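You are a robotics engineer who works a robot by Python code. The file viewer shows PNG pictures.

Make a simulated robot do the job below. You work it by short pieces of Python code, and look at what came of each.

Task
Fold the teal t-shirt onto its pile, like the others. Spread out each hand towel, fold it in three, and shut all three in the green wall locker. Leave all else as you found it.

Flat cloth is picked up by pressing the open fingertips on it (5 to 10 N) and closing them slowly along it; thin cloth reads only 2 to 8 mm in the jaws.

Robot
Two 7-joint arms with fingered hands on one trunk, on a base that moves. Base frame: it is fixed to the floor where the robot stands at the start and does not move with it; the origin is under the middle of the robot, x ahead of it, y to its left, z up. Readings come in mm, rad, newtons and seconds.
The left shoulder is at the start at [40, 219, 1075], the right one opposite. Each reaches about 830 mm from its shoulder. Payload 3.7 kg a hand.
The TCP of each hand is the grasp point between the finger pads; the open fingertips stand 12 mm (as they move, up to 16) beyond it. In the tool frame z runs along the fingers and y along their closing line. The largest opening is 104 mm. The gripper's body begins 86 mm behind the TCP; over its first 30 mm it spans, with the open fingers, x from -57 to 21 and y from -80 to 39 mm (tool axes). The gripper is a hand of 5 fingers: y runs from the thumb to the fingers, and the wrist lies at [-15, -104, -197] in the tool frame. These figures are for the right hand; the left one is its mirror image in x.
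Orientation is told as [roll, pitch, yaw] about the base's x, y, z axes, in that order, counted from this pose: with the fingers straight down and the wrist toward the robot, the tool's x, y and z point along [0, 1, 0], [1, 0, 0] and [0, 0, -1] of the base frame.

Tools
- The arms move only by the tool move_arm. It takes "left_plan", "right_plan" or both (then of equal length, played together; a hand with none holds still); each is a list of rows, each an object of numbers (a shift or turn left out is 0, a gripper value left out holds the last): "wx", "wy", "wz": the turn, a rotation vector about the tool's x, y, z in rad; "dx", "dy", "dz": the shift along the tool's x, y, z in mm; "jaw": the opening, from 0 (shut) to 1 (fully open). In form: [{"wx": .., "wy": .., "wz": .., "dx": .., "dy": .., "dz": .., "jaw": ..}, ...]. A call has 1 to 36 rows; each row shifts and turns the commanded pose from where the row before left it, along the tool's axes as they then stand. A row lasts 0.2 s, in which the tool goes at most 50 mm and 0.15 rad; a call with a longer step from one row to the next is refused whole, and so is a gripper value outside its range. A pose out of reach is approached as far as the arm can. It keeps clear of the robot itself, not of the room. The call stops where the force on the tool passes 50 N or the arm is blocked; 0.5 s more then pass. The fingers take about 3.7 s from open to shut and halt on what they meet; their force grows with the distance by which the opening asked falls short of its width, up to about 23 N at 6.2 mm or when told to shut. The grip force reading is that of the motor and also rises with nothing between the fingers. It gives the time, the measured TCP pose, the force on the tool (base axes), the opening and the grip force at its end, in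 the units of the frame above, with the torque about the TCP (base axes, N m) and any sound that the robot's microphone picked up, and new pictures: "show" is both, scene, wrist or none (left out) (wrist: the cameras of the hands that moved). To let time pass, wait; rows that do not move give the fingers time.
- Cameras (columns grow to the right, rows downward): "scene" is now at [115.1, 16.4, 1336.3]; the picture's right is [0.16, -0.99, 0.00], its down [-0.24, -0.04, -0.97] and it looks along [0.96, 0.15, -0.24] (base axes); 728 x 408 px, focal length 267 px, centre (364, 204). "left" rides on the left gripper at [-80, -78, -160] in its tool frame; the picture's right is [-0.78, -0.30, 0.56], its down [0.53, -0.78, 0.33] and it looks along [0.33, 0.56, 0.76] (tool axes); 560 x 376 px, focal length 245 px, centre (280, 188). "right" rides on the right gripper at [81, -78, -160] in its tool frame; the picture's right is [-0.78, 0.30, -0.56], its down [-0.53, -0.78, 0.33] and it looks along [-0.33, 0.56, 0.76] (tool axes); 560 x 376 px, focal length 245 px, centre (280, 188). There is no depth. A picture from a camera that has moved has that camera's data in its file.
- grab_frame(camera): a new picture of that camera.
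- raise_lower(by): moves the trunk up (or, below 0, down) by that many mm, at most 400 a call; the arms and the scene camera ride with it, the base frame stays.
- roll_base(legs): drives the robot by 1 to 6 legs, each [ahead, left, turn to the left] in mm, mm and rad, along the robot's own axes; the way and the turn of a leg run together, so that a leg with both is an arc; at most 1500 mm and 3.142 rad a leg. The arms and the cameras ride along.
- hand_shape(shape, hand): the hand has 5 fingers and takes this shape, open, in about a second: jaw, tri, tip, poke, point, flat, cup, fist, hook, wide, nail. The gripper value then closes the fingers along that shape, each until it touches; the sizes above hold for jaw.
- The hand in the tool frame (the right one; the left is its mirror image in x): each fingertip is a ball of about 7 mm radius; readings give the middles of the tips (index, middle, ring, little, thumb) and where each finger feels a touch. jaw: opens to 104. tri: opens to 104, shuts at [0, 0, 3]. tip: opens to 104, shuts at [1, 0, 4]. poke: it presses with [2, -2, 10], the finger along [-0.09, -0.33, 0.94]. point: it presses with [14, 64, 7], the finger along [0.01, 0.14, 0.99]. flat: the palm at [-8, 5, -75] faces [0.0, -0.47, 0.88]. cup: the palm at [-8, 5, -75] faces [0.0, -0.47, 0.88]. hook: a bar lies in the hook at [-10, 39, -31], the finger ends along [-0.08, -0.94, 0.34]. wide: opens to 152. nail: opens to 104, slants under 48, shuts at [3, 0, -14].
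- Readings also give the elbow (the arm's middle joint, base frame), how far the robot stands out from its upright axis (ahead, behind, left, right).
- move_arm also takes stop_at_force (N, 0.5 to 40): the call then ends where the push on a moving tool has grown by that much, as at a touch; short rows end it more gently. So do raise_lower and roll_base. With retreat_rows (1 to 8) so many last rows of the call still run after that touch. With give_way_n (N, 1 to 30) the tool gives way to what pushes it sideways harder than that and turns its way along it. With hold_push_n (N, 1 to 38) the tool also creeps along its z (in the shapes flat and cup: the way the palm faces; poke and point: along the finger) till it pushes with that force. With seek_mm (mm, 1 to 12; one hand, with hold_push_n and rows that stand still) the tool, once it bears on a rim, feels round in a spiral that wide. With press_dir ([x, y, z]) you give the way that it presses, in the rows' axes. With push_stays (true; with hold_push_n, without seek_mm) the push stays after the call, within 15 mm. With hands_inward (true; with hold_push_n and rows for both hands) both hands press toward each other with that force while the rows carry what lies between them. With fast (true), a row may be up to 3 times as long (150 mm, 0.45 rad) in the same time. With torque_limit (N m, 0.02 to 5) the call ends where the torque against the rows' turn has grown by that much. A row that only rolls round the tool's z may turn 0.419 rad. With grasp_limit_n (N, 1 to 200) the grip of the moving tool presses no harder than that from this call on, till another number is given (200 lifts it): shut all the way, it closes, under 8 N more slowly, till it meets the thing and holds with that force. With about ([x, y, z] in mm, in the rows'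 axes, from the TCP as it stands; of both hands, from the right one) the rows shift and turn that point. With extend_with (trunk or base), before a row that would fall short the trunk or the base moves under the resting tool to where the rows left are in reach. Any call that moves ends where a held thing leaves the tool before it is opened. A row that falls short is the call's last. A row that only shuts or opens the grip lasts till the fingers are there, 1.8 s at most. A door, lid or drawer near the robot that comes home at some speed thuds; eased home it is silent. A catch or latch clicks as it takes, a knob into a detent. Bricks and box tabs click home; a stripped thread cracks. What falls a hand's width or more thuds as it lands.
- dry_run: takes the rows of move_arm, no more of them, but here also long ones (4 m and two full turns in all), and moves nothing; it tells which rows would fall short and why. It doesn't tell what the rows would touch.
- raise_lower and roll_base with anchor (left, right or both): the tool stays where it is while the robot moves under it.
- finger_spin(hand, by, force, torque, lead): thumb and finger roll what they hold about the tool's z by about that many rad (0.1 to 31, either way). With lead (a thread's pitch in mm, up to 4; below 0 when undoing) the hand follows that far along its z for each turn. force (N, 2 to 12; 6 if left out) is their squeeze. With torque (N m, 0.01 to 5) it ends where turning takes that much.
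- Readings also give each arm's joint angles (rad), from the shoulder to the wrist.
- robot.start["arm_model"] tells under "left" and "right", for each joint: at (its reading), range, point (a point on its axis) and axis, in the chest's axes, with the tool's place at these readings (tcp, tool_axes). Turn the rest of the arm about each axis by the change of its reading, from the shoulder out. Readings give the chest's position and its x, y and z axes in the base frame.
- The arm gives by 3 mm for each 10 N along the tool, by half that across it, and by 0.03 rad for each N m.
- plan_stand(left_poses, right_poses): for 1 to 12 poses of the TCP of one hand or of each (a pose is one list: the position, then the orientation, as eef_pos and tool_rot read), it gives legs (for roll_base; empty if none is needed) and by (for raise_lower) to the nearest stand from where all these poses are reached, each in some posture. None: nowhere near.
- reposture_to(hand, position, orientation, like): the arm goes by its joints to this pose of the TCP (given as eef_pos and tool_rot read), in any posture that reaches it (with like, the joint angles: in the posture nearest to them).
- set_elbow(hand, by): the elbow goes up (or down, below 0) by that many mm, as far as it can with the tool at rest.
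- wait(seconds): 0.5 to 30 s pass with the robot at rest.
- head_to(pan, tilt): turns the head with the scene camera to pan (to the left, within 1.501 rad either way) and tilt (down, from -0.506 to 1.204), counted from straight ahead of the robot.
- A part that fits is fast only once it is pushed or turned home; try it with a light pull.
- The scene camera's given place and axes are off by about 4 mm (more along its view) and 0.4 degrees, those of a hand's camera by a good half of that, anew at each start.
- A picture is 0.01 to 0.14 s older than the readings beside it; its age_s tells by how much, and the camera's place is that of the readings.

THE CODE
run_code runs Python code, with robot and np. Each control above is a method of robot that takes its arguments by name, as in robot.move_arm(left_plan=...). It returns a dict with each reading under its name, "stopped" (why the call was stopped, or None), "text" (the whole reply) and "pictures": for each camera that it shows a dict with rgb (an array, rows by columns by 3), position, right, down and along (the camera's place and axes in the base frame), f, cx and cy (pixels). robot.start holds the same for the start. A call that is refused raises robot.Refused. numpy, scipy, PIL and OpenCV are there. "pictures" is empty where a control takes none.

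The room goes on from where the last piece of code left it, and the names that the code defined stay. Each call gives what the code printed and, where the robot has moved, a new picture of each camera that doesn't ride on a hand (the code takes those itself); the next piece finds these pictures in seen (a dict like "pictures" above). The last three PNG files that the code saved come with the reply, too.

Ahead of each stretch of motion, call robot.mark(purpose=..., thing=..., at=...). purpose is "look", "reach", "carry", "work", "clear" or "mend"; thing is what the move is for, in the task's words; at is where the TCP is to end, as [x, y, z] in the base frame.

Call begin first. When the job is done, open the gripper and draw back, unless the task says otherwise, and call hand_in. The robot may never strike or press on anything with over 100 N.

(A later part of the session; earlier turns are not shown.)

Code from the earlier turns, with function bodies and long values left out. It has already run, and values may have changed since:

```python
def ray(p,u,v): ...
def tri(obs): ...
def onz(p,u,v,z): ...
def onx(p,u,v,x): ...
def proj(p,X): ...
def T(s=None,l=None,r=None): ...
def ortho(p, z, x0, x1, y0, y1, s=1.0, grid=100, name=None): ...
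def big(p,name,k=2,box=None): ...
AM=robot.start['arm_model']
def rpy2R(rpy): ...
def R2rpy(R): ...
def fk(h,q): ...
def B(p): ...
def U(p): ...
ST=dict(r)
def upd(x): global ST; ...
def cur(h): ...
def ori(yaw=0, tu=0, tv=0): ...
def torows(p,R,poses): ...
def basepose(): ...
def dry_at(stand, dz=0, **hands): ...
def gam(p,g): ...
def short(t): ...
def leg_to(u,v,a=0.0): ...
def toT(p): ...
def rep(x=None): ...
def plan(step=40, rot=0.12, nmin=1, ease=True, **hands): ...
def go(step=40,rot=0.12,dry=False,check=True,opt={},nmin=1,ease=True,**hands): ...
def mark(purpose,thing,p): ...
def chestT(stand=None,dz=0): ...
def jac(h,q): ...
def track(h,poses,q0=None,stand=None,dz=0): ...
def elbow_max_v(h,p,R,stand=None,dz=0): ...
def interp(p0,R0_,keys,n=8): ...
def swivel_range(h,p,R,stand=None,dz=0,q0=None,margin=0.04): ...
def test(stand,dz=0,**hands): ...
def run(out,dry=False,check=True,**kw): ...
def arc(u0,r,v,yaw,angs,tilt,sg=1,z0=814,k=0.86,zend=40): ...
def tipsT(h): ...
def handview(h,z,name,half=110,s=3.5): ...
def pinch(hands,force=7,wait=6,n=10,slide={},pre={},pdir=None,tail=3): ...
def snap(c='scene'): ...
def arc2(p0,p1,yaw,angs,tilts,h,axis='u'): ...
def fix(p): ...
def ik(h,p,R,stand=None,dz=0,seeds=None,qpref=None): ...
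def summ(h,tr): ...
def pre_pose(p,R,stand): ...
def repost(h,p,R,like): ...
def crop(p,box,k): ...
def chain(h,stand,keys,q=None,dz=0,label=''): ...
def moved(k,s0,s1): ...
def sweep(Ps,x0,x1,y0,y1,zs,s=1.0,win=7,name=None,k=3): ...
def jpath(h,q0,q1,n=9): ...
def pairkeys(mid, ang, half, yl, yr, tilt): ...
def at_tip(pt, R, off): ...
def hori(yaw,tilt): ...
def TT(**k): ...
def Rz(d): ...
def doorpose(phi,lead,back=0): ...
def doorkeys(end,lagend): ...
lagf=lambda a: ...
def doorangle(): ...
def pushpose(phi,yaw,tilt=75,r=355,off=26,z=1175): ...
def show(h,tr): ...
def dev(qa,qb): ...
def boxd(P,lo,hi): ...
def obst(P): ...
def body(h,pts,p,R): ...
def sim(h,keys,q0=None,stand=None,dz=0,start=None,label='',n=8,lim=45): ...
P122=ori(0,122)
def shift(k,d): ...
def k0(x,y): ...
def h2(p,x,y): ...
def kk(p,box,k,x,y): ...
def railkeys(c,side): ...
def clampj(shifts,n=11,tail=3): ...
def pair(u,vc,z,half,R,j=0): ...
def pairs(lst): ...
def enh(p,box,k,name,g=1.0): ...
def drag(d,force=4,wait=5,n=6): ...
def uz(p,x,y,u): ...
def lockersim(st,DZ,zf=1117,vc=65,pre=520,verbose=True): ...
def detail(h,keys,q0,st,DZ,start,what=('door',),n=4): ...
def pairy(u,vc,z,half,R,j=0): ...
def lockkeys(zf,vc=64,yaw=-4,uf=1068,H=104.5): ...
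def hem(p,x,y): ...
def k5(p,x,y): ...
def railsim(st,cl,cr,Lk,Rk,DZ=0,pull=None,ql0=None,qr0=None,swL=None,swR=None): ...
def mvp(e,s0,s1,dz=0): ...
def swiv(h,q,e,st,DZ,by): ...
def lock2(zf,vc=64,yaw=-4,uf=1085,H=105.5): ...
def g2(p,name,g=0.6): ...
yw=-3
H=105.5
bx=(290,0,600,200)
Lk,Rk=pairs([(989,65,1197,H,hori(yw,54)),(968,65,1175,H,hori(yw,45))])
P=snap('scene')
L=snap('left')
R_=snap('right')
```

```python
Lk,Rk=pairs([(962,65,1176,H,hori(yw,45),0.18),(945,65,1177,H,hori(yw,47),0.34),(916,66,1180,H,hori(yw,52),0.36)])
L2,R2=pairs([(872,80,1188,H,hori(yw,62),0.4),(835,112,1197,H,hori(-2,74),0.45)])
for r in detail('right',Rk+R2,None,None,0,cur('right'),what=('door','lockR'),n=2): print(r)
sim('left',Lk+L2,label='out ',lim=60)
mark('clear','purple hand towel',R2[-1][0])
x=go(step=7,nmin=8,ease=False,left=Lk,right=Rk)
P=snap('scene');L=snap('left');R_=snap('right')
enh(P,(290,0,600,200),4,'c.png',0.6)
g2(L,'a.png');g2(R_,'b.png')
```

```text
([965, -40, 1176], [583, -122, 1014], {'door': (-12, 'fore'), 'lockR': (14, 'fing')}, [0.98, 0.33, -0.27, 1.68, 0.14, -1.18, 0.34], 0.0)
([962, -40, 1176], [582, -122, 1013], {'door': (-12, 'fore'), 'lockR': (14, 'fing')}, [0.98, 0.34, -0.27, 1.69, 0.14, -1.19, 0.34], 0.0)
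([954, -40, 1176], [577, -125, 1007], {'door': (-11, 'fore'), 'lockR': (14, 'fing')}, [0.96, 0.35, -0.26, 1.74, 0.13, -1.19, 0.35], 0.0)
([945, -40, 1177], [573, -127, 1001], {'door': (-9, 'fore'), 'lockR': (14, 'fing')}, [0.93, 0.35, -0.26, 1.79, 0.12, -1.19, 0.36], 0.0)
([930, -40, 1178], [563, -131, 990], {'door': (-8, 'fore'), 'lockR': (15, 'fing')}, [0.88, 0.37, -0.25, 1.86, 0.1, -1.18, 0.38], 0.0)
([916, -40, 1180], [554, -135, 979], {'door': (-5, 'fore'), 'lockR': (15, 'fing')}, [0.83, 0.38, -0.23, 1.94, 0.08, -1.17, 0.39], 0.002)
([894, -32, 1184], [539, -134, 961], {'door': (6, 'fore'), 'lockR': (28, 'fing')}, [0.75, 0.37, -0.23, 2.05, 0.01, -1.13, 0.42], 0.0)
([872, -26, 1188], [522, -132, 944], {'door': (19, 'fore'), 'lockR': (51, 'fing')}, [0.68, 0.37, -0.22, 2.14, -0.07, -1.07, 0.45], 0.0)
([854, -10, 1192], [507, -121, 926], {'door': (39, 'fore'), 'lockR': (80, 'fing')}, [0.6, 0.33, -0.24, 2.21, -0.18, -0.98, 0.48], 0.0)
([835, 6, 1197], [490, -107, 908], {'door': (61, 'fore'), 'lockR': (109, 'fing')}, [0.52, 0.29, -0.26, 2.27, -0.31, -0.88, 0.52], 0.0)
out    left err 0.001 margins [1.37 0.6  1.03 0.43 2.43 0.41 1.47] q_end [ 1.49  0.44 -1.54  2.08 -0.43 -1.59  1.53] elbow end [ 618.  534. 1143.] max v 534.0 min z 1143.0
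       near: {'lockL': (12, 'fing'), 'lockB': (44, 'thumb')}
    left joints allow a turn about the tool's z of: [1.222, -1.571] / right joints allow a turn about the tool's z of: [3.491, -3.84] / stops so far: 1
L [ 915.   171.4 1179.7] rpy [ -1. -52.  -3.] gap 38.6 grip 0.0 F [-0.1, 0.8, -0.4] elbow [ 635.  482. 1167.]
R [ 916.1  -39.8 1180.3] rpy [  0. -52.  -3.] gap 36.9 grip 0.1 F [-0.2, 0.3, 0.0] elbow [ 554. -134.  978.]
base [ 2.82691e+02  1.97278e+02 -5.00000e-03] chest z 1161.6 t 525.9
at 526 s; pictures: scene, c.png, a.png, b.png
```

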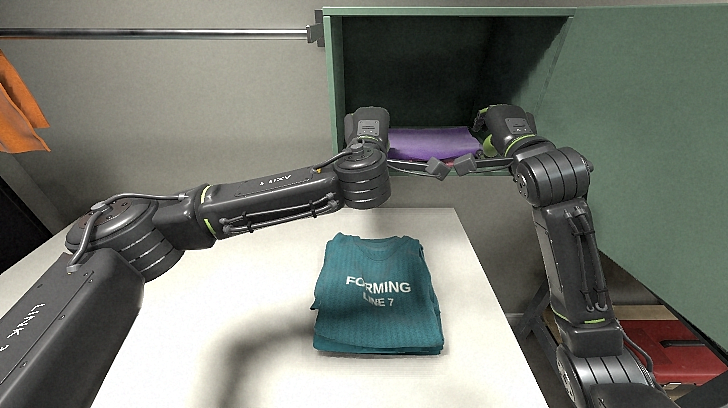

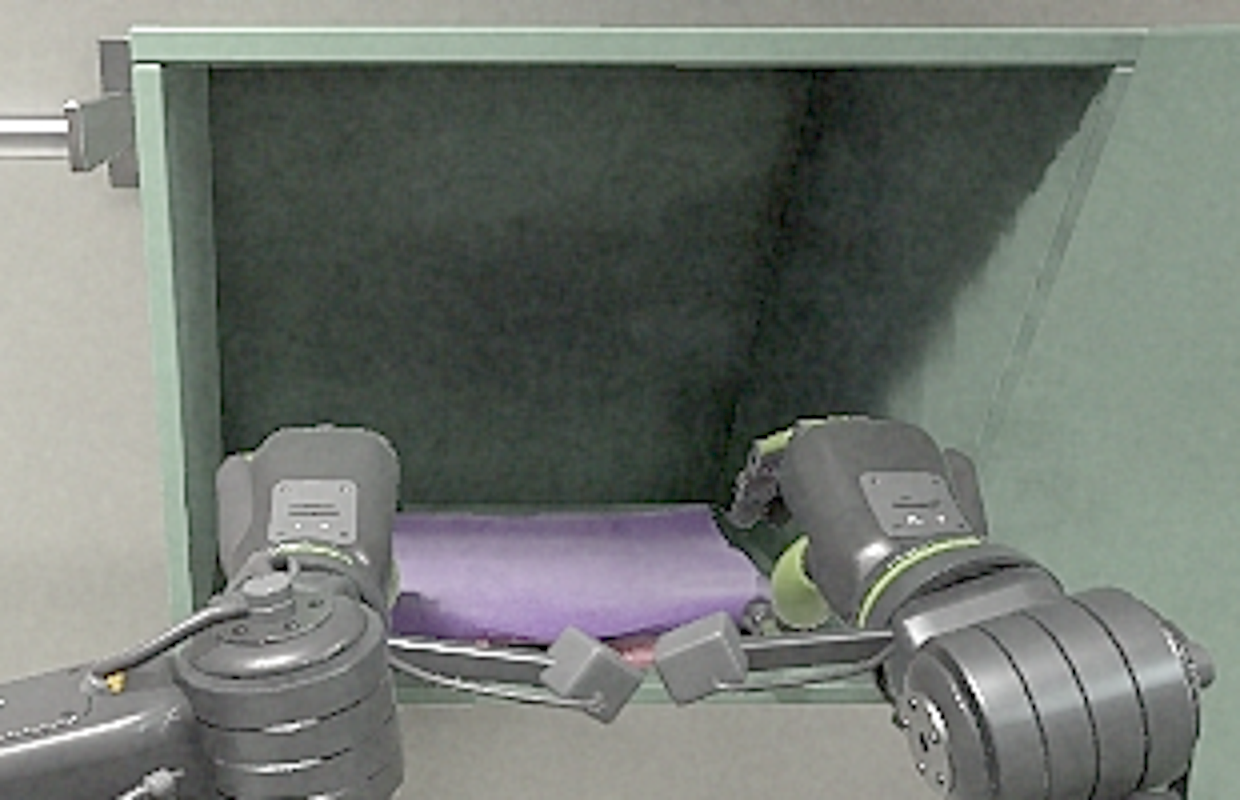

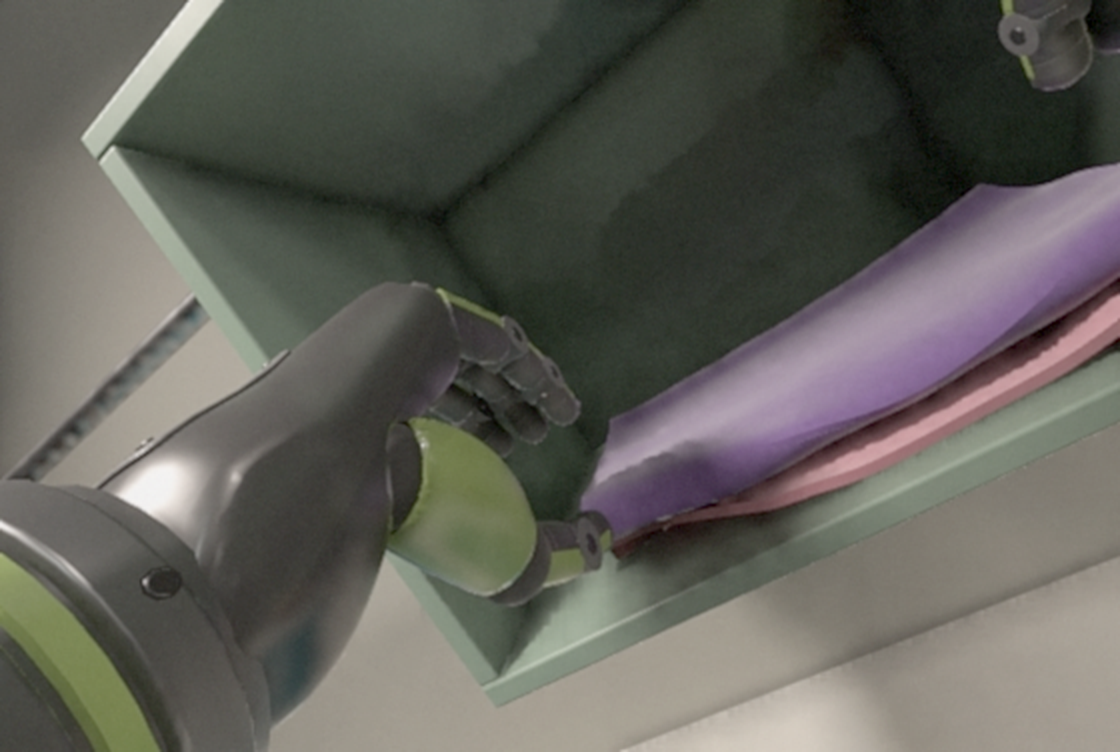

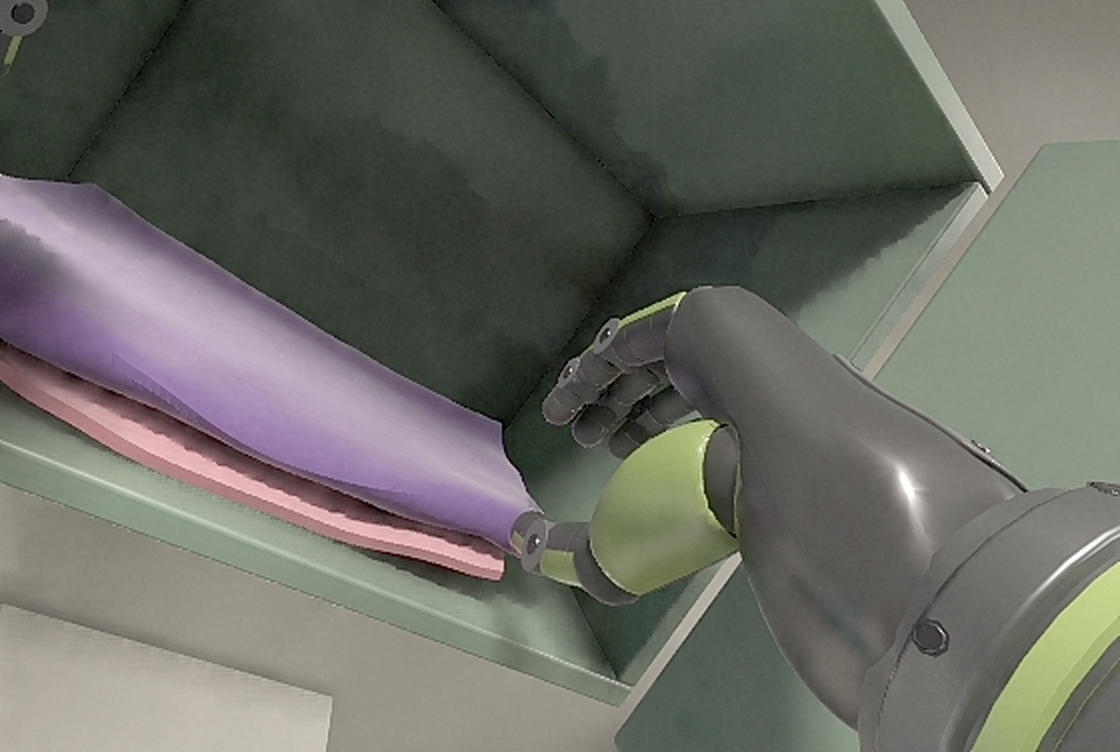

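```python
L2,R2=pairs([(872,80,1188,H,hori(yw,62),0.42),(832,115,1197,H,hori(-1,75),0.55)])
x=go(step=24,left=L2,right=R2)
P=snap('scene');L=snap('left');R_=snap('right')
enh(P,(290,0,600,200),4,'c.png',0.6)
g2(L,'a.png');g2(R_,'b.png')
print(ST['left_joint angles'],ST['right_joint angles'])
```

```text
left joints allow a turn about the tool's z of: [2.094, -1.571] / right joints allow a turn about the tool's z of: [0.524, -5.411] / stops so far: 1
L [ 833.4  220.5 1196.3] rpy [  1. -75.  -2.] gap 55.5 grip 0.0 F [0.0, 0.8, -0.6] elbow [ 619.  534. 1146.]
R [ 832.5    8.7 1196.6] rpy [  0. -75.  -1.] gap 55.5 grip 0.1 F [-0.2, 0.6, -0.1] elbow [ 486. -108.  906.]
base [ 2.82691e+02  1.97278e+02 -5.00000e-03] chest z 1162.7 t 528.3
[1.511, 0.442, -1.56, 2.096, -0.436, -1.627, 1.527] [0.506, 0.291, -0.25, 2.281, -0.295, -0.855, 0.511]
at 528 s; pictures: scene, c.png, a.png, b.png
```

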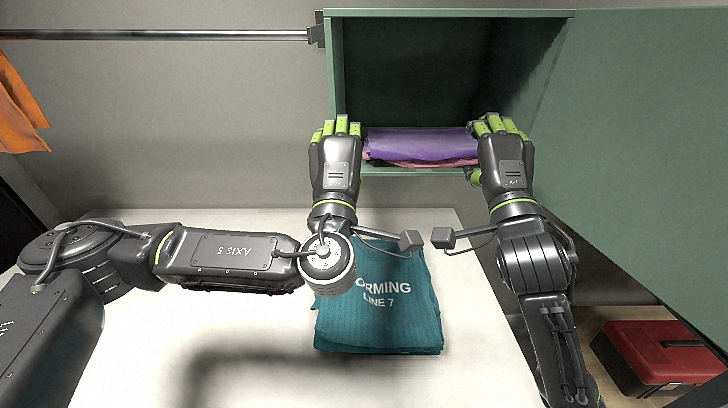

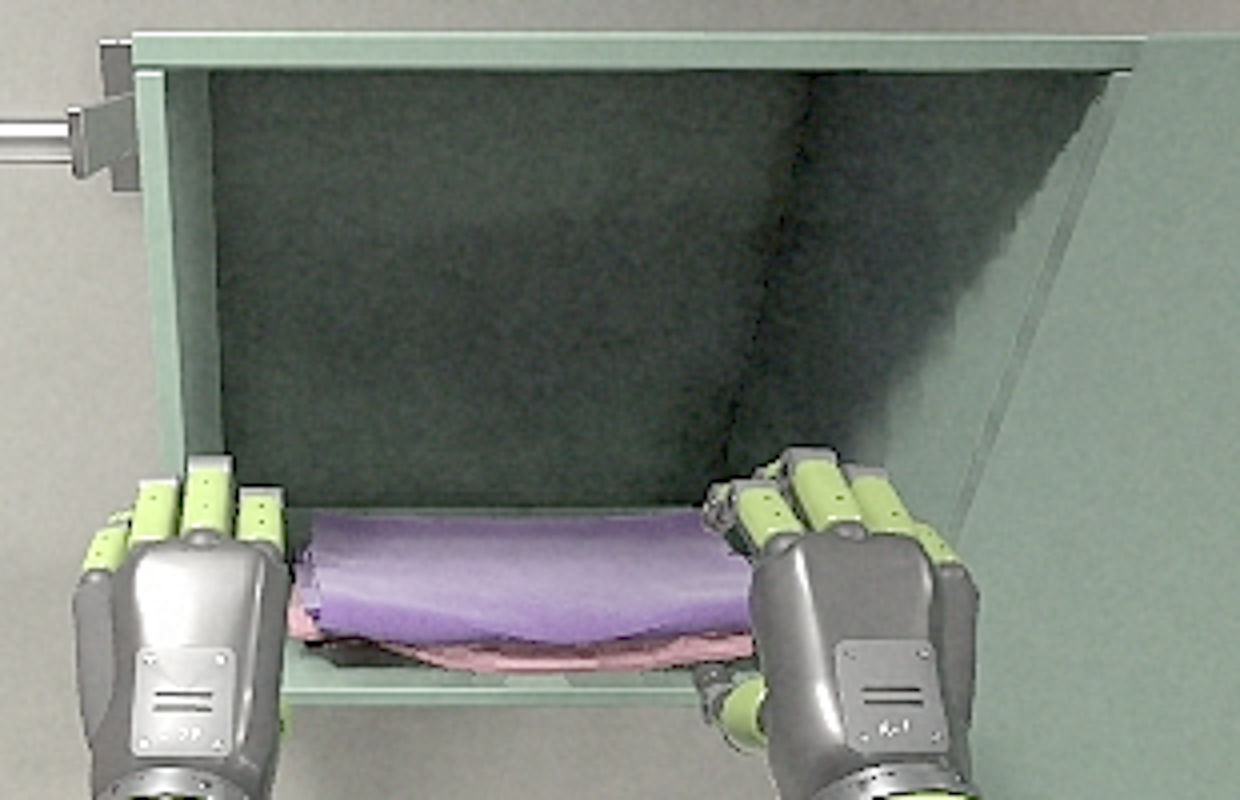

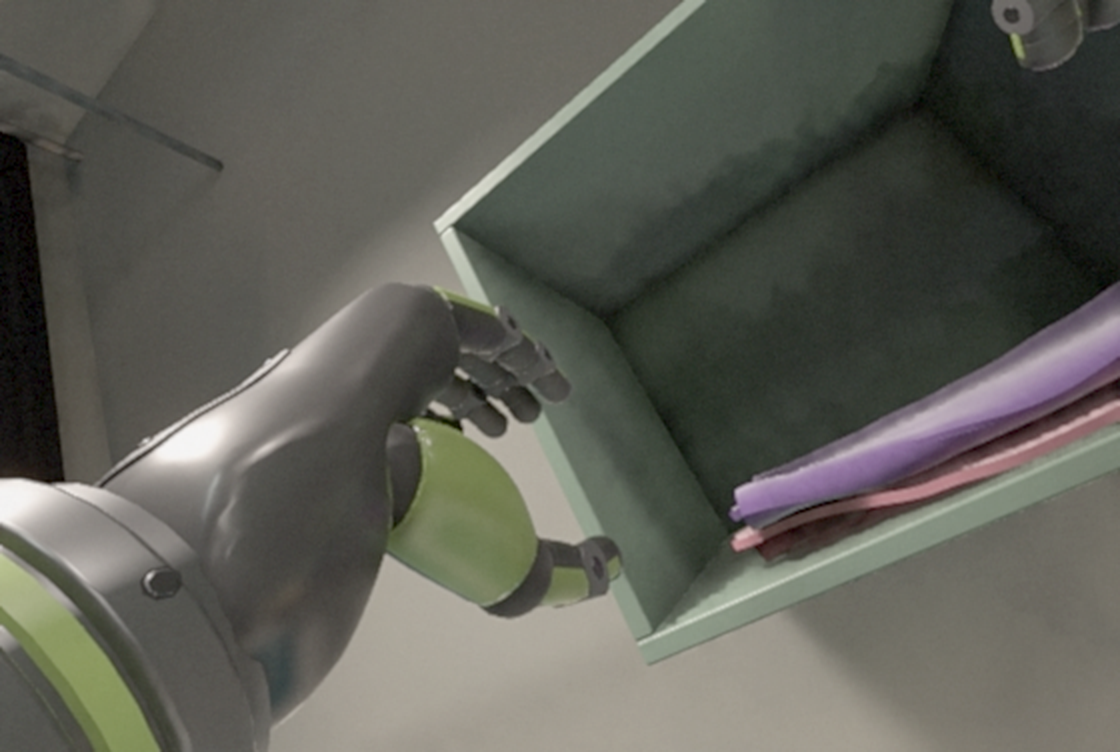

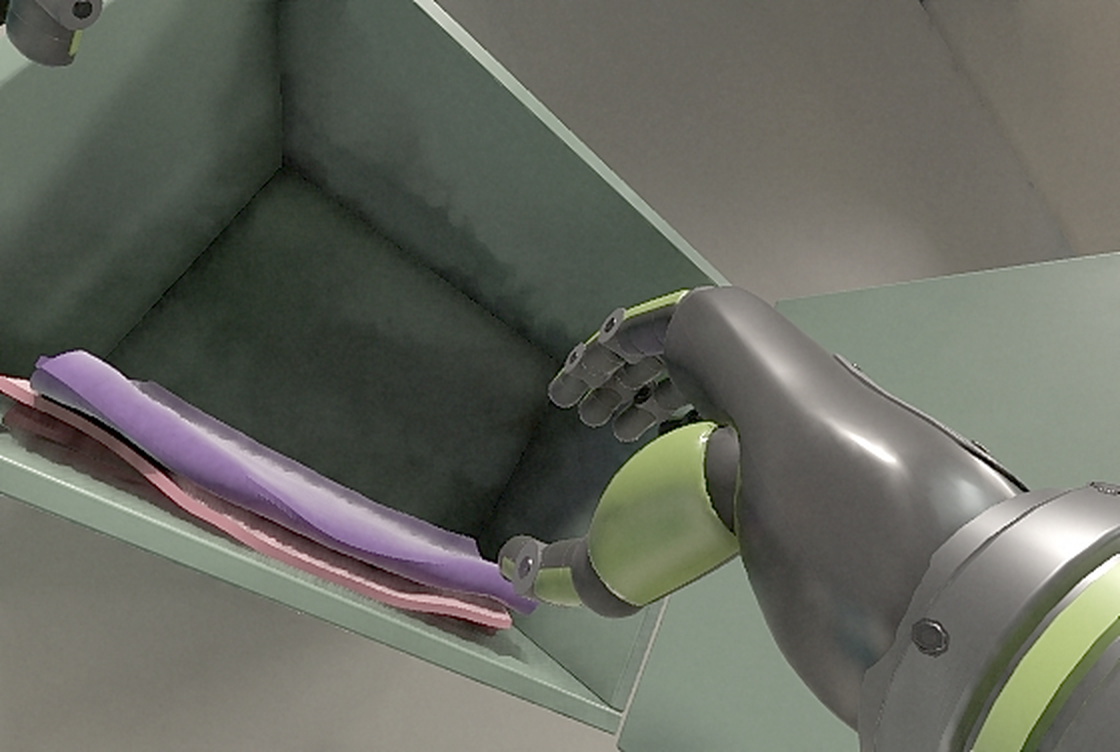

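```python
print('front-left top',tri([h2(L,738,490),h2(R_,42,358),kk(P,bx,4,318,612)]))
print('rear-left top',tri([h2(R_,140,381),kk(P,bx,4,312,513)]))
print('rear-right top',tri([h2(R_,474,538),kk(P,bx,4,705,508)]))
print('pink FL',tri([h2(L,733,545),kk(P,bx,4,288,630)]))
cl=(960,1139,1142);cr=(965,918,1137)
def rk(c,side,yaw,ins=18):
    c=np.array(c,float); v=c[1]-side*ins; A=Rz(yaw)
    g=np.array([c[0],v,c[2]])
    return [(g+A@np.array([-75,0,10]),hori(yaw,117),0.68),(g+A@np.array([-12,0,10]),hori(yaw,122),0.68),(g+A@np.array([4,0,25]),hori(yaw,122),0.66)]
s0=basepose()
def trial(st,DZ,swL,swR,yl=0,yr=12,pv=-40):
    el=mvp(cur('left'),s0,st,DZ);er=mvp(cur('right'),s0,st,DZ)
    ql,E=swiv('left',ST['left_joint angles'],el,st,DZ,swL) if swL else (ST['left_joint angles'],track('left',[el],stand=st,dz=DZ)[-1][1][3]); print('  Lelbow',np.round(E),np.round(ql,2),el[0].round())
    qr,E=swiv('right',ST['right_joint angles'],er,st,DZ,swR) if swR else (ST['right_joint angles'],track('right',[er],stand=st,dz=DZ)[-1][1][3]); print('  Relbow',np.round(E),np.round(qr,2),er[0].round())
    ql,el=sim('left',rk(cl,1,yl),q0=ql,stand=st,dz=DZ,start=el,label='grip',lim=70);qr,er=sim('right',rk(cr,-1,yr),q0=qr,stand=st,dz=DZ,start=er,label='grip')
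    pl=pairs([(900,1025+pv*0.2,1200,104,ori(0,112)),(805,1025+pv,1282,108,ori(0,92))])
    sim('left',pl[0],q0=ql,stand=st,dz=DZ,start=el,label='pull',lim=70);sim('right',pl[1],q0=qr,stand=st,dz=DZ,start=er,label='pull')
for a in [((290,860,0.0),0,-150,75),((290,840,0.15),0,-150,75),((290,800,0.3),0,-150,75),((290,800,0.3),0,-60,75)]:
    print('=====',a); trial(*a)
```

```text
front-left top (array([ 921.1,  184.8, 1152.7]), [5.7, 5.9, 1.4])
rear-left top (array([1072.5,  189.4, 1151.8]), [2.7, 2.7])
rear-right top (array([1070.5,  -67. , 1157. ]), [1.7, 1.7])
pink FL (array([ 937.1,  202.5, 1135.1]), [0.2, 0.2])
===== ((290, 860, 0.0), 0, -150, 75)
  Lelbow [ 588. 1151.  992.] [ 0.95  0.28 -0.98  2.09 -0.69 -1.3   1.03] [ 841.  886. 1196.]
  Relbow [506. 450. 981.] [ 0.7   0.68 -0.59  2.27 -0.44 -1.02  1.05] [ 841.  674. 1197.]
grip   left err 0.002 margins [1.85 0.79 1.59 0.42 0.84 0.67 0.21] q_end [ 0.97  0.5  -0.98  0.97 -2.02 -1.31  2.79] elbow end [ 572. 1217. 1011.] max v 1282.0 min z 975.0
       near: {'curt': (-68, 'upper')}
grip   right err 0.033 margins [1.73 0.   1.37 0.02 0.65 0.47 0.12] q_end [ 1.17 -0.32 -1.18  0.24 -2.03 -1.45  2.8 ] elbow end [ 605.  759. 1056.] max v 773.0 min z 912.0
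       near: {'table': (44, 'upper')}
pull   left err 0.0 margins [1.88 0.94 1.6  0.2  0.87 0.74 0.26] q_end [ 0.84  1.01 -0.69  2.31 -0.69 -0.97  1.5 ] elbow end [ 475. 1341. 1055.] max v 1341.0 min z 1004.0
       near: {'curt': (-68, 'upper')}
pull   right err 0.002 margins [1.81 0.1  1.39 0.27 0.84 0.57 0.27] q_end [ 0.78 -0.07 -0.79  2.02 -1.06 -0.95  0.84] elbow end [561. 677. 948.] max v 753.0 min z 944.0
       near: {}
===== ((290, 840, 0.15), 0, -150, 75)
  Lelbow [ 541. 1172.  992.] [ 0.95  0.28 -0.98  2.09 -0.69 -1.3   1.03] [ 831.  948. 1196.]
  Relbow [565. 467. 981.] [ 0.7   0.68 -0.59  2.27 -0.44 -1.02  1.05] [ 862.  739. 1197.]
grip   left err 0.002 margins [1.87 0.65 1.5  0.44 0.79 0.64 0.03] q_end [ 1.1   0.25 -1.07  0.64 -2.07 -1.37  2.97] elbow end [ 566. 1167. 1030.] max v 1254.0 min z 972.0
       near: {'curt': (-68, 'upper')}
grip   right err 0.002 margins [1.71 0.28 1.6  0.31 0.65 0.62 0.34] q_end [ 1.07 -0.12 -0.96  0.51 -2.21 -1.39  2.66] elbow end [ 631.  727. 1025.] max v 727.0 min z 913.0
       near: {}
pull   left err 0.0 margins [1.9  0.72 1.51 0.33 0.81 0.7  0.1 ] q_end [ 0.93  0.84 -0.77  2.18 -0.71 -0.84  1.53] elbow end [ 448. 1315. 1043.] max v 1315.0 min z 1004.0
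       near: {'curt': (-68, 'upper')}
pull   right err 0.0 margins [1.69 0.14 1.62 0.42 0.67 0.7  0.46] q_end [ 0.56 -0.26 -0.55  2.09 -1.14 -0.7   0.57] elbow end [522. 748. 915.] max v 748.0 min z 908.0
       near: {'table': (40, 'upper')}
===== ((290, 800, 0.3), 0, -150, 75)
  Lelbow [ 489. 1166.  992.] [ 0.95  0.28 -0.98  2.09 -0.69 -1.3   1.03] [ 808.  988. 1196.]
  Relbow [618. 472. 981.] [ 0.7   0.68 -0.59  2.27 -0.44 -1.02  1.05] [ 871.  785. 1197.]
grip   left err 0.101 margins [1.65 0.54 0.78 0.47 0.79 0.46 0.  ] q_end [ 1.32  0.14 -1.79  0.52 -1.42 -1.5   3.  ] elbow end [ 542. 1136. 1064.] max v 1214.0 min z 973.0
       near: {'curt': (-37, 'upper')}
grip   right err 0.002 margins [1.71 0.41 1.65 0.3  0.67 0.66 0.48] q_end [ 1.02  0.01 -0.91  0.68 -2.19 -1.35  2.52] elbow end [ 653.  697. 1007.] max v 697.0 min z 916.0
       near: {}
pull   left err 0.067 margins [1.42 0.57 0.93 0.49 1.15 0.56 0.  ] q_end [ 1.55  0.89 -1.52  2.02 -0.82 -0.99  2.07] elbow end [ 398. 1309. 1161.] max v 1309.0 min z 1076.0
       near: {'curt': (-68, 'upper')}
pull   right err 0.0 margins [1.71 0.17 1.67 0.41 0.7  0.72 0.58] q_end [ 0.57 -0.23 -0.53  2.1  -1.25 -0.76  0.59] elbow end [541. 736. 915.] max v 736.0 min z 908.0
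       near: {'table': (40, 'upper')}
===== ((290, 800, 0.3), 0, -60, 75)
  Lelbow [ 504. 1212. 1082.] [ 1.28  0.42 -1.32  2.09 -0.55 -1.51  1.33] [ 808.  988. 1196.]
  Relbow [618. 472. 981.] [ 0.7   0.68 -0.59  2.27 -0.44 -1.02  1.05] [ 871.  785. 1197.]
grip   left err 0.102 margins [1.65 0.54 0.76 0.47 1.12 0.45 0.  ] q_end [ 1.32  0.14 -1.81  0.52 -1.4  -1.51  3.  ] elbow end [ 543. 1136. 1065.] max v 1250.0 min z 1047.0
       near: {'curt': (-68, 'upper')}
grip   right err 0.002 margins [1.71 0.41 1.65 0.3  0.67 0.66 0.48] q_end [ 1.02  0.01 -0.91  0.68 -2.19 -1.35  2.52] elbow end [ 653.  697. 1007.] max v 697.0 min z 916.0
       near: {}
pull   left err 0.068 margins [1.42 0.57 0.93 0.49 1.15 0.56 0.  ] q_end [ 1.55  0.89 -1.52  2.02 -0.82 -0.99  2.07] elbow end [ 398. 1309. 1161.] max v 1309.0 min z 1076.0
       near: {'curt': (-68, 'upper')}
pull   right err 0.0 margins [1.71 0.17 1.67 0.41 0.7  0.72 0.58] q_end [ 0.57 -0.23 -0.53  2.1  -1.25 -0.76  0.59] elbow end [541. 736. 915.] max v 736.0 min z 908.0
       near: {'table': (40, 'upper')}
at 528 s; pictures: none, as the robot has not moved
```

```python
import itertools, time
def simq(h,keys,q0,st,DZ,start,n=5):
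    ps=interp(start[0],start[1],[(np.array(k[0],float),k[1]) for k in keys],n)
    tr=track(h,ps,q0=q0,stand=st,dz=DZ); lo,hi=np.array(AM[h]['range']).T
    q=np.array([t[0] for t in tr]); m=np.minimum(q-lo,hi-q).min(0); w={}
    for a,t in zip(ps,tr):
        L_,r,nm=body(h,t[1],a[0],a[1])
        for k,d in obst(L_).items(): w[k]=min(w.get(k,1e9),float((d-r).min()))
    return dict(q=tr[-1][0],e=(np.array(keys[-1][0],float),keys[-1][1]),m=m,err=max(t[2] for t in tr),w=w,E=tr[-1][1][3],maxv=max(t[1][3][1] for t in tr))
# left elbow options at present pose
opts={}
for sw in (-150,-190,-220,-240):
    opts[sw]=swiv('left',ST['left_joint angles'],cur('left'),s0,0,sw); print(sw,opts[sw][0].round(2),opts[sw][1].round())
t0=time.time();res=[]
for u,v,a,DZ,sw,yl in itertools.product((290,),(780,820,860),(0.0,0.12,0.24),(0,-60),(-220,-240),(0,10,20)):
    st=(u,v,a); el=mvp(cur('left'),s0,st,DZ)
    r=simq('left',rk(cl,1,yl),opts[sw][0],st,DZ,el)
    res.append((round(min(r['w']['curt'],r['w']['table'])),round(r['w']['curt']),round(r['w']['table']),round(r['m'].min(),2),int(r['m'].argmin()),round(r['err'],3),st,DZ,sw,yl,r['q'].round(2).tolist()))
print(time.time()-t0)
for r in sorted([r for r in res if r[5]<0.01 and r[3]>0.08],key=lambda r:-r[0])[:25]: print(r)
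```

```text
-150 [ 0.95  0.28 -0.98  2.09 -0.69 -1.3   1.03] [582. 487. 992.]
-190 [ 0.8   0.16 -0.82  2.09 -0.73 -1.17  0.87] [559. 452. 953.]
-220 [ 0.66  0.02 -0.68  2.09 -0.76 -1.02  0.7 ] [532. 409. 923.]
-240 [ 0.54 -0.16 -0.55  2.09 -0.76 -0.87  0.5 ] [499. 357. 905.]
5.289576053619385
(27, 36, 27, np.float64(0.28), 6, np.float64(0.002), (290, 780, 0.12), 0, -220, 20, [1.0, 0.26, -0.68, 0.67, -2.3, -1.3, 2.72])
(25, 25, 32, np.float64(0.22), 6, np.float64(0.002), (290, 820, 0.24), 0, -220, 20, [1.15, -0.03, -0.82, 0.3, -2.28, -1.43, 2.78])
(24, 27, 24, np.float64(0.37), 6, np.float64(0.002), (290, 780, 0.0), 0, -220, 20, [0.85, 0.43, -0.56, 0.91, -2.28, -1.22, 2.64])
(21, 38, 21, np.float64(0.14), 1, np.float64(0.002), (290, 820, 0.24), 0, -240, 20, [1.14, -0.04, -0.72, 0.3, -2.37, -1.42, 2.79])
(19, 19, 21, np.float64(0.15), 1, np.float64(0.001), (290, 860, 0.24), 0, -240, 20, [1.11, -0.09, -0.74, 0.37, -2.36, -1.4, 2.7])
(13, 13, 28, np.float64(0.38), 6, np.float64(0.001), (290, 820, 0.12), 0, -220, 20, [0.98, 0.21, -0.72, 0.73, -2.27, -1.29, 2.62])
(13, 28, 13, np.float64(0.21), 1, np.float64(0.001), (290, 820, 0.12), 0, -240, 20, [0.96, 0.19, -0.62, 0.73, -2.37, -1.27, 2.65])
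(11, 48, 11, np.float64(0.23), 1, np.float64(0.001), (290, 780, 0.12), 0, -240, 20, [0.98, 0.24, -0.6, 0.67, -2.38, -1.28, 2.74])
(11, 11, 14, np.float64(0.19), 1, np.float64(0.002), (290, 860, 0.12), 0, -240, 20, [0.95, 0.13, -0.64, 0.75, -2.36, -1.27, 2.57])
(8, 44, 8, np.float64(0.15), 1, np.float64(0.0), (290, 780, 0.12), 0, -240, 0, [1.01, -0.04, 0.58, 0.59, -0.65, 1.29, 0.41])
(6, 6, 20, np.float64(0.15), 6, np.float64(0.0), (290, 780, 0.0), 0, -220, 10, [0.85, 0.46, -0.55, 0.9, -2.34, -1.2, 2.86])
(6, 22, 6, np.float64(0.28), 1, np.float64(0.0), (290, 820, 0.0), 0, -240, 20, [0.82, 0.34, -0.5, 0.96, -2.36, -1.19, 2.57])
(5, 40, 5, np.float64(0.31), 1, np.float64(0.001), (290, 780, 0.0), 0, -240, 20, [0.83, 0.4, -0.48, 0.91, -2.36, -1.2, 2.66])
(4, 4, 25, np.float64(0.44), 3, np.float64(0.001), (290, 820, 0.0), 0, -220, 20, [0.84, 0.38, -0.6, 0.96, -2.26, -1.22, 2.54])
(4, 44, 4, np.float64(0.13), 1, np.float64(0.001), (290, 860, 0.0), 0, -240, 0, [0.82, -0.13, 0.52, 0.97, -0.59, 1.12, 0.37])
(4, 4, 8, np.float64(0.25), 1, np.float64(0.002), (290, 860, 0.0), 0, -240, 20, [0.82, 0.29, -0.53, 0.98, -2.36, -1.19, 2.49])
(4, 4, 33, np.float64(0.31), 6, np.float64(0.001), (290, 860, 0.24), 0, -220, 20, [1.13, -0.07, -0.84, 0.37, -2.25, -1.42, 2.69])
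(3, 44, 3, np.float64(0.22), 1, np.float64(0.0), (290, 780, 0.0), 0, -240, 0, [0.88, 0.01, 0.63, 0.85, -0.64, 1.19, 0.5])
(3, 63, 3, np.float64(0.13), 1, np.float64(0.0), (290, 780, 0.0), 0, -240, 10, [0.87, -0.05, 0.65, 0.9, -0.62, 1.16, 0.31])
(3, 44, 3, np.float64(0.12), 1, np.float64(0.001), (290, 820, 0.0), 0, -240, 0, [0.86, -0.09, 0.63, 0.92, -0.68, 1.17, 0.47])
(-4, -4, 10, np.float64(0.16), 6, np.float64(0.001), (290, 820, 0.12), 0, -240, 10, [0.97, 0.24, -0.68, 0.73, -2.36, -1.26, 2.84])
(-7, -7, 29, np.float64(0.46), 6, np.float64(0.002), (290, 860, 0.12), 0, -220, 20, [0.97, 0.16, -0.75, 0.75, -2.25, -1.3, 2.54])
(-9, -9, 25, np.float64(0.17), 6, np.float64(0.002), (290, 820, 0.12), 0, -220, 10, [0.98, 0.25, -0.71, 0.73, -2.33, -1.27, 2.83])
(-13, -13, 22, np.float64(0.11), 1, np.float64(0.001), (290, 860, 0.24), 0, -240, 10, [1.11, -0.03, -0.8, 0.4, -2.36, -1.38, 2.89])
(-17, -17, 20, np.float64(0.24), 6, np.float64(0.002), (290, 820, 0.0), 0, -220, 10, [0.84, 0.41, -0.58, 0.96, -2.32, -1.19, 2.76])
at 528 s; pictures: none, as the robot has not moved
```

```python
def camclear(pl,Rl,pr,Rr):
    def seg(p,R,m):
        a=p+R@np.array([m*10,-75,-165.]);b=p+R@np.array([m*81,-78,-160.]); return np.array([a+(b-a)*t for t in np.linspace(0,1,8)])
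    A=seg(pl,Rl,-1);Bq=seg(pr,Rr,1)
    return np.linalg.norm(A[-1]-Bq[-1]).round(), min(np.linalg.norm(A[-1]-Bq,axis=1).min(),np.linalg.norm(Bq[-1]-A,axis=1).min()).round()
print('ref',camclear(np.array([0,101.5,0]),P122,np.array([0,-101.5,0]),P122))
for yl,yr in [(20,20),(20,28),(20,34),(15,25),(25,35),(10,22)]:
    a=rk(cl,1,yl)[-1];b=rk(cr,-1,yr)[-1];print(yl,yr,camclear(a[0],a[1],b[0],b[1]))
qrU,_=swiv('right',ST['right_joint angles'],cur('right'),s0,0,75)
res=[];t0=time.time()
for v,a,DZ,(yl,yr) in itertools.product((760,790,820),(0.12,0.2,0.28),(0,),((15,25),(22,32))):
    st=(290,v,a); KL=rk(cl,1,yl);KR=rk(cr,-1,yr)
    l0=simq('left',KL[:1],ST['left_joint angles'],st,DZ,mvp(cur('left'),s0,st,DZ),n=10)
    r0=simq('right',KR[:1],qrU,st,DZ,mvp(cur('right'),s0,st,DZ),n=10)
    r1=simq('right',KR[1:],r0['q'],st,DZ,r0['e'])
    for tz in (930,915,900):
        q,E=swiv('left',l0['q'],l0['e'],st,DZ,tz-l0['E'][2])
        l1=simq('left',[KL[0]]+KL[1:],q,st,DZ,l0['e'])
        res.append((round(min(l1['w']['curt'],l1['w']['table']+10)),round(l1['w']['curt']),round(l1['w']['table']),'Lm',float(round(min(l0['m'].min(),l1['m'].min()),2)),int(l1['m'].argmin()),round(float(l1['err']),3),'Rm',float(round(min(r0['m'].min(),r1['m'].min()),2)),int(r1['m'].argmin()),round(float(r1['err']),3),round(min(r0['w']['table'],r1['w']['table'])),st,yl,tz,round(l0['E'][2])))
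print(time.time()-t0)
for r in sorted(res,key=lambda r:-r[0])[:36]: print(r)
```

```text
ref (np.float64(41.0), np.float64(41.0))
20 20 (np.float64(60.0), np.float64(60.0))
20 28 (np.float64(74.0), np.float64(74.0))
20 34 (np.float64(85.0), np.float64(85.0))
15 25 (np.float64(66.0), np.float64(66.0))
25 35 (np.float64(90.0), np.float64(90.0))
10 22 (np.float64(59.0), np.float64(59.0))
18.959171772003174
(72, 86, 62, 'Lm', 0.13, 6, 0.002, 'Rm', 0.04, 6, 0.054, 41, (290, 760, 0.2), 22, 930, 1086)
(72, 76, 62, 'Lm', 0.0, 4, 0.044, 'Rm', 0.1, 6, 0.001, 45, (290, 760, 0.28), 15, 930, 1082)
(72, 88, 62, 'Lm', 0.02, 4, 0.044, 'Rm', 0.0, 6, 0.004, 42, (290, 760, 0.28), 22, 930, 1082)
(72, 87, 62, 'Lm', 0.09, 3, 0.031, 'Rm', 0.03, 6, 0.0, 40, (290, 790, 0.28), 22, 930, 1081)
(72, 83, 62, 'Lm', 0.03, 3, 0.023, 'Rm', 0.04, 6, 0.0, 38, (290, 820, 0.28), 22, 930, 1081)
(71, 71, 61, 'Lm', 0.24, 6, 0.002, 'Rm', 0.03, 6, 0.099, 41, (290, 760, 0.12), 22, 930, 1090)
(71, 73, 61, 'Lm', 0.0, 6, 0.002, 'Rm', 0.09, 6, 0.044, 45, (290, 760, 0.2), 15, 930, 1086)
(71, 88, 61, 'Lm', -0.05, 4, 0.044, 'Rm', 0.0, 6, 0.004, 42, (290, 760, 0.28), 22, 915, 1082)
(71, 88, 61, 'Lm', -0.05, 4, 0.044, 'Rm', 0.0, 6, 0.004, 42, (290, 760, 0.28), 22, 900, 1082)
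(71, 74, 61, 'Lm', 0.0, 6, 0.029, 'Rm', 0.19, 6, 0.0, 44, (290, 790, 0.28), 15, 930, 1082)
(70, 81, 60, 'Lm', -0.1, 4, 0.065, 'Rm', 0.1, 6, 0.001, 45, (290, 760, 0.28), 15, 915, 1082)
(70, 81, 60, 'Lm', -0.1, 4, 0.065, 'Rm', 0.1, 6, 0.001, 45, (290, 760, 0.28), 15, 900, 1082)
(70, 70, 61, 'Lm', 0.22, 6, 0.002, 'Rm', 0.0, 6, 0.017, 39, (290, 790, 0.2), 22, 930, 1085)
(68, 87, 58, 'Lm', -0.03, 4, 0.031, 'Rm', 0.03, 6, 0.0, 40, (290, 790, 0.28), 22, 915, 1081)
(68, 87, 58, 'Lm', -0.03, 4, 0.031, 'Rm', 0.03, 6, 0.0, 40, (290, 790, 0.28), 22, 900, 1081)
(66, 86, 56, 'Lm', -0.03, 4, 0.023, 'Rm', 0.04, 6, 0.0, 38, (290, 820, 0.28), 22, 915, 1081)
(66, 86, 56, 'Lm', -0.03, 4, 0.023, 'Rm', 0.04, 6, 0.0, 38, (290, 820, 0.28), 22, 900, 1081)
(65, 74, 55, 'Lm', -0.08, 4, 0.029, 'Rm', 0.19, 6, 0.0, 44, (290, 790, 0.28), 15, 915, 1082)
(65, 74, 55, 'Lm', -0.08, 4, 0.029, 'Rm', 0.19, 6, 0.0, 44, (290, 790, 0.28), 15, 900, 1082)
(64, 64, 61, 'Lm', 0.01, 3, 0.023, 'Rm', 0.2, 6, 0.0, 42, (290, 820, 0.28), 15, 930, 1081)
(63, 73, 53, 'Lm', -0.01, 4, 0.023, 'Rm', 0.2, 6, 0.0, 42, (290, 820, 0.28), 15, 915, 1081)
(63, 73, 53, 'Lm', -0.01, 4, 0.023, 'Rm', 0.2, 6, 0.0, 42, (290, 820, 0.28), 15, 900, 1081)
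(60, 60, 61, 'Lm', 0.09, 6, 0.0, 'Rm', 0.06, 1, 0.088, 45, (290, 760, 0.12), 15, 930, 1091)
(58, 86, 48, 'Lm', 0.0, 4, 0.002, 'Rm', 0.04, 6, 0.054, 41, (290, 760, 0.2), 22, 915, 1086)
(58, 86, 48, 'Lm', 0.0, 4, 0.002, 'Rm', 0.04, 6, 0.054, 41, (290, 760, 0.2), 22, 900, 1086)
(57, 85, 47, 'Lm', 0.19, 6, 0.001, 'Rm', 0.03, 6, 0.099, 41, (290, 760, 0.12), 22, 915, 1090)
(57, 80, 47, 'Lm', -0.07, 4, 0.034, 'Rm', 0.09, 6, 0.044, 45, (290, 760, 0.2), 15, 915, 1086)
(57, 80, 47, 'Lm', -0.07, 4, 0.034, 'Rm', 0.09, 6, 0.044, 45, (290, 760, 0.2), 15, 900, 1086)
(57, 85, 47, 'Lm', 0.08, 4, 0.001, 'Rm', 0.0, 6, 0.017, 39, (290, 790, 0.2), 22, 915, 1085)
(57, 69, 47, 'Lm', 0.11, 6, 0.001, 'Rm', 0.12, 6, 0.001, 42, (290, 820, 0.2), 15, 915, 1085)
(57, 85, 47, 'Lm', 0.16, 4, 0.001, 'Rm', 0.0, 6, 0.002, 37, (290, 820, 0.2), 22, 915, 1084)
(56, 72, 46, 'Lm', 0.03, 6, 0.002, 'Rm', 0.06, 1, 0.088, 45, (290, 760, 0.12), 15, 915, 1091)
(56, 65, 46, 'Lm', 0.12, 6, 0.0, 'Rm', 0.02, 6, 0.047, 43, (290, 790, 0.12), 15, 915, 1090)
(56, 77, 46, 'Lm', 0.28, 6, 0.001, 'Rm', 0.0, 6, 0.062, 39, (290, 790, 0.12), 22, 915, 1089)
(56, 56, 62, 'Lm', 0.08, 6, 0.002, 'Rm', 0.0, 6, 0.002, 43, (290, 790, 0.2), 15, 930, 1085)
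(56, 72, 46, 'Lm', 0.02, 6, 0.001, 'Rm', 0.0, 6, 0.002, 43, (290, 790, 0.2), 15, 915, 1085)
at 528 s; pictures: none, as the robot has not moved
```

```python
res=[];t0=time.time()
def lift(K,yaw): 
    p=K[-1][0]; A=Rz(yaw)
    return [(p+A@np.array([-45,0,40]),hori(yaw,113),0),(p+A@np.array([-90,0,105]),hori(yaw-5,98),0)]
for v,a,(yl,yr) in itertools.product((820,845,870),(0.1,0.16,0.22),((18,18),(22,20))):
    DZ=0;st=(290,v,a); KL=rk(cl,1,yl);KR=rk(cr,-1,yr)
    l0=simq('left',KL[:1],ST['left_joint angles'],st,DZ,mvp(cur('left'),s0,st,DZ),n=10)
    r0=simq('right',KR[:1],qrU,st,DZ,mvp(cur('right'),s0,st,DZ),n=10)
    r1=simq('right',KR[1:]+lift(KR,yr),r0['q'],st,DZ,r0['e'])
    for tz in (935,920):
        q,E=swiv('left',l0['q'],l0['e'],st,DZ,tz-l0['E'][2])
        l1=simq('left',[KL[0]]+KL[1:]+lift(KL,yl),q,st,DZ,l0['e'])
        ml=float(round(min(l0['m'].min(),l1['m'].min()),2));mr=float(round(min(r0['m'].min(),r1['m'].min()),2))
        res.append((round(min(l1['w']['curt'],l1['w']['table']+10,ml*200,mr*200)),round(l1['w']['curt']),round(l1['w']['table']),'Lm',ml,int(l1['m'].argmin()),round(float(l1['err']),3),'Rm',mr,int(r1['m'].argmin()),round(float(r1['err']),3),round(min(r0['w']['table'],r1['w']['table'])),st,yl,yr,tz,round(l0['E'][2])))
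for r in sorted(res,key=lambda r:-r[0])[:20]: print(r)
```

```text
(48, 48, 61, 'Lm', 0.26, 1, 0.001, 'Rm', 0.25, 6, 0.001, 44, (290, 820, 0.22), 22, 20, 935, 1083)
(31, 31, 61, 'Lm', 0.16, 1, 0.001, 'Rm', 0.26, 6, 0.001, 43, (290, 845, 0.22), 22, 20, 935, 1083)
(30, 30, 51, 'Lm', 0.17, 1, 0.001, 'Rm', 0.21, 6, 0.002, 42, (290, 870, 0.16), 22, 20, 920, 1084)
(29, 29, 57, 'Lm', 0.27, 1, 0.002, 'Rm', 0.16, 6, 0.002, 44, (290, 820, 0.16), 22, 20, 935, 1086)
(24, 70, 52, 'Lm', 0.12, 1, 0.001, 'Rm', 0.29, 6, 0.001, 45, (290, 820, 0.22), 18, 18, 920, 1083)
(20, 20, 54, 'Lm', 0.29, 6, 0.002, 'Rm', 0.2, 6, 0.001, 45, (290, 820, 0.16), 18, 18, 935, 1086)
(18, 20, 62, 'Lm', 0.09, 1, 0.001, 'Rm', 0.26, 6, 0.002, 42, (290, 870, 0.22), 22, 20, 935, 1082)
(16, 37, 59, 'Lm', 0.08, 1, 0.002, 'Rm', 0.29, 6, 0.001, 45, (290, 820, 0.22), 18, 18, 935, 1083)
(16, 16, 52, 'Lm', 0.21, 1, 0.001, 'Rm', 0.25, 6, 0.001, 43, (290, 870, 0.16), 18, 18, 920, 1085)
(16, 54, 52, 'Lm', 0.08, 1, 0.001, 'Rm', 0.26, 6, 0.002, 42, (290, 870, 0.22), 22, 20, 920, 1082)
(15, 15, 58, 'Lm', 0.26, 1, 0.002, 'Rm', 0.2, 6, 0.001, 43, (290, 845, 0.16), 22, 20, 935, 1085)
(14, 47, 51, 'Lm', 0.07, 1, 0.001, 'Rm', 0.2, 6, 0.001, 45, (290, 820, 0.16), 18, 18, 920, 1086)
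(13, 13, 47, 'Lm', 0.26, 1, 0.002, 'Rm', 0.15, 6, 0.002, 44, (290, 845, 0.1), 18, 18, 920, 1088)
(12, 12, 49, 'Lm', 0.21, 1, 0.002, 'Rm', 0.14, 6, 0.001, 41, (290, 870, 0.1), 22, 20, 920, 1087)
(10, 81, 51, 'Lm', 0.05, 1, 0.001, 'Rm', 0.25, 6, 0.001, 44, (290, 820, 0.22), 22, 20, 920, 1083)
(10, 53, 52, 'Lm', 0.05, 1, 0.001, 'Rm', 0.29, 6, 0.002, 44, (290, 845, 0.22), 18, 18, 920, 1083)
(8, 9, 54, 'Lm', 0.28, 6, 0.002, 'Rm', 0.04, 3, 0.023, 45, (290, 820, 0.1), 18, 18, 935, 1089)
(8, 30, 48, 'Lm', 0.28, 1, 0.001, 'Rm', 0.04, 3, 0.023, 45, (290, 820, 0.1), 18, 18, 920, 1089)
(8, 8, 59, 'Lm', 0.23, 1, 0.001, 'Rm', 0.28, 6, 0.001, 43, (290, 870, 0.22), 18, 18, 935, 1082)
(6, 15, 59, 'Lm', 0.25, 6, 0.002, 'Rm', 0.03, 6, 0.022, 44, (290, 820, 0.1), 22, 20, 935, 1089)
at 528 s; pictures: none, as the robot has not moved
```

```python
stF=(283,820,0.22); stM=(278,520,0.22)
KL=rk(cl,1,22);KR=rk(cr,-1,20)
l0=simq('left',KL[:1],ST['left_joint angles'],stF,0,mvp(cur('left'),s0,stF),n=10)
r0=simq('right',KR[:1],qrU,stF,0,mvp(cur('right'),s0,stF),n=10)
r1=simq('right',KR[1:]+lift(KR,20),r0['q'],stF,0,r0['e'])
q,E=swiv('left',l0['q'],l0['e'],stF,0,935-l0['E'][2]); l1=simq('left',[KL[0]]+KL[1:]+lift(KL,22),q,stF,0,l0['e'])
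for r in (l0,l1,r0,r1): print(r['m'].round(2),round(r['err'],3),r['q'].round(2),r['E'].round(),{k:round(v) for k,v in r['w'].items() if v<70})
# sweep of leg 1
for t in np.linspace(0,1,7):
    st=tuple(np.array(s0)*(1-t)+np.array(stM)*t+[9*4*t*(1-t),0,0]); o={}
    for h in('left','right'):
        e=mvp(cur(h),s0,st); tr=track(h,[e],stand=st)[-1]; L_,r,nm=body(h,tr[1],e[0],e[1])
        for k,d in obst(L_).items():
            if (d-r).min()<60: o[h[0]+k]=(round((d-r).min()),nm[(d-r).argmin()])
    print(np.round(st,2),o)
# posing at the middle stand
pl=mvp((KL[0][0],KL[0][1]),stF,stM);pr=mvp((KR[0][0],KR[0][1]),stF,stM);print(pl[0].round(),pr[0].round())
sim('left',[pl],stand=stM,start=mvp(cur('left'),s0,stM),lim=70);sim('right',[pr],q0=qrU,stand=stM,start=mvp(cur('right'),s0,stM),lim=70)
print('without raising the right elbow');sim('right',[pr],stand=stM,start=mvp(cur('right'),s0,stM),lim=70)
```

```text
[1.48 0.78 0.76 0.47 1.57 0.31 0.78] 0.0 [ 1.31  0.38 -1.8   1.18 -1.29 -1.7   2.22] [ 536. 1203. 1083.] {'curt': -60}
[1.59 0.23 1.89 0.08 0.24 0.53 0.18] 0.526 [ 1.38 -0.17 -0.68  0.12 -2.26 -1.21  2.77] [ 589. 1046. 1120.] {'table': 67, 'curt': 57}
[1.69 0.6  1.67 0.29 0.7  0.91 0.56] 0.0 [ 0.77  0.2  -0.89  1.28 -2.16 -1.1   2.44] [602. 619. 947.] {'table': 45}
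[1.83 0.32 1.63 0.49 0.62 0.64 0.21] 0.001 [ 0.68 -0.08 -0.42  1.78 -1.32 -0.4   1.21] [570. 695. 929.] {'table': 61}
[282.69 197.28  -0.  ] {'rtable': (38, 'upper')}
[2.8691e+02 2.5106e+02 3.0000e-02] {'rtable': (38, 'upper')}
[2.8913e+02 3.0485e+02 7.0000e-02] {'rtable': (38, 'upper')}
[2.8935e+02 3.5864e+02 1.1000e-01] {'rlockL': (50, 'fing'), 'rtable': (38, 'upper')}
[2.8756e+02 4.1243e+02 1.4000e-01] {'rlockL': (50, 'fing'), 'rtable': (38, 'upper')}
[2.8378e+02 4.6621e+02 1.8000e-01] {'rpile': (59, 'upper'), 'rtable': (38, 'upper')}
[2.78e+02 5.20e+02 2.20e-01] {'rpile': (55, 'upper'), 'rtable': (38, 'upper')}
[ 885.  793. 1152.] [ 890.  610. 1147.]
   left err 0.0 margins [1.49 0.78 0.77 0.48 1.57 0.31 0.78] q_end [ 1.31  0.38 -1.8   1.18 -1.3  -1.7   2.22] elbow end [ 531.  903. 1082.] max v 937.0 min z 1082.0
       near: {}
   right err 0.001 margins [1.69 0.6  1.69 0.31 0.68 0.92 0.56] q_end [ 0.76  0.19 -0.88  1.28 -2.18 -1.09  2.45] elbow end [596. 320. 945.] max v 320.0 min z 912.0
       near: {'pile': (19, 'fore'), 'table': (44, 'upper')}
without raising the right elbow
   right err 0.001 margins [1.48 0.02 2.31 0.31 1.98 1.12 2.33] q_end [ 0.51 -0.38  0.05  1.28 -0.4   0.89  0.09] elbow end [498. 465. 917.] max v 465.0 min z 873.0
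       near: {'pile': (62, 'fore'), 'table': (5, 'upper')}
at 528 s; pictures: none, as the robot has not moved
```

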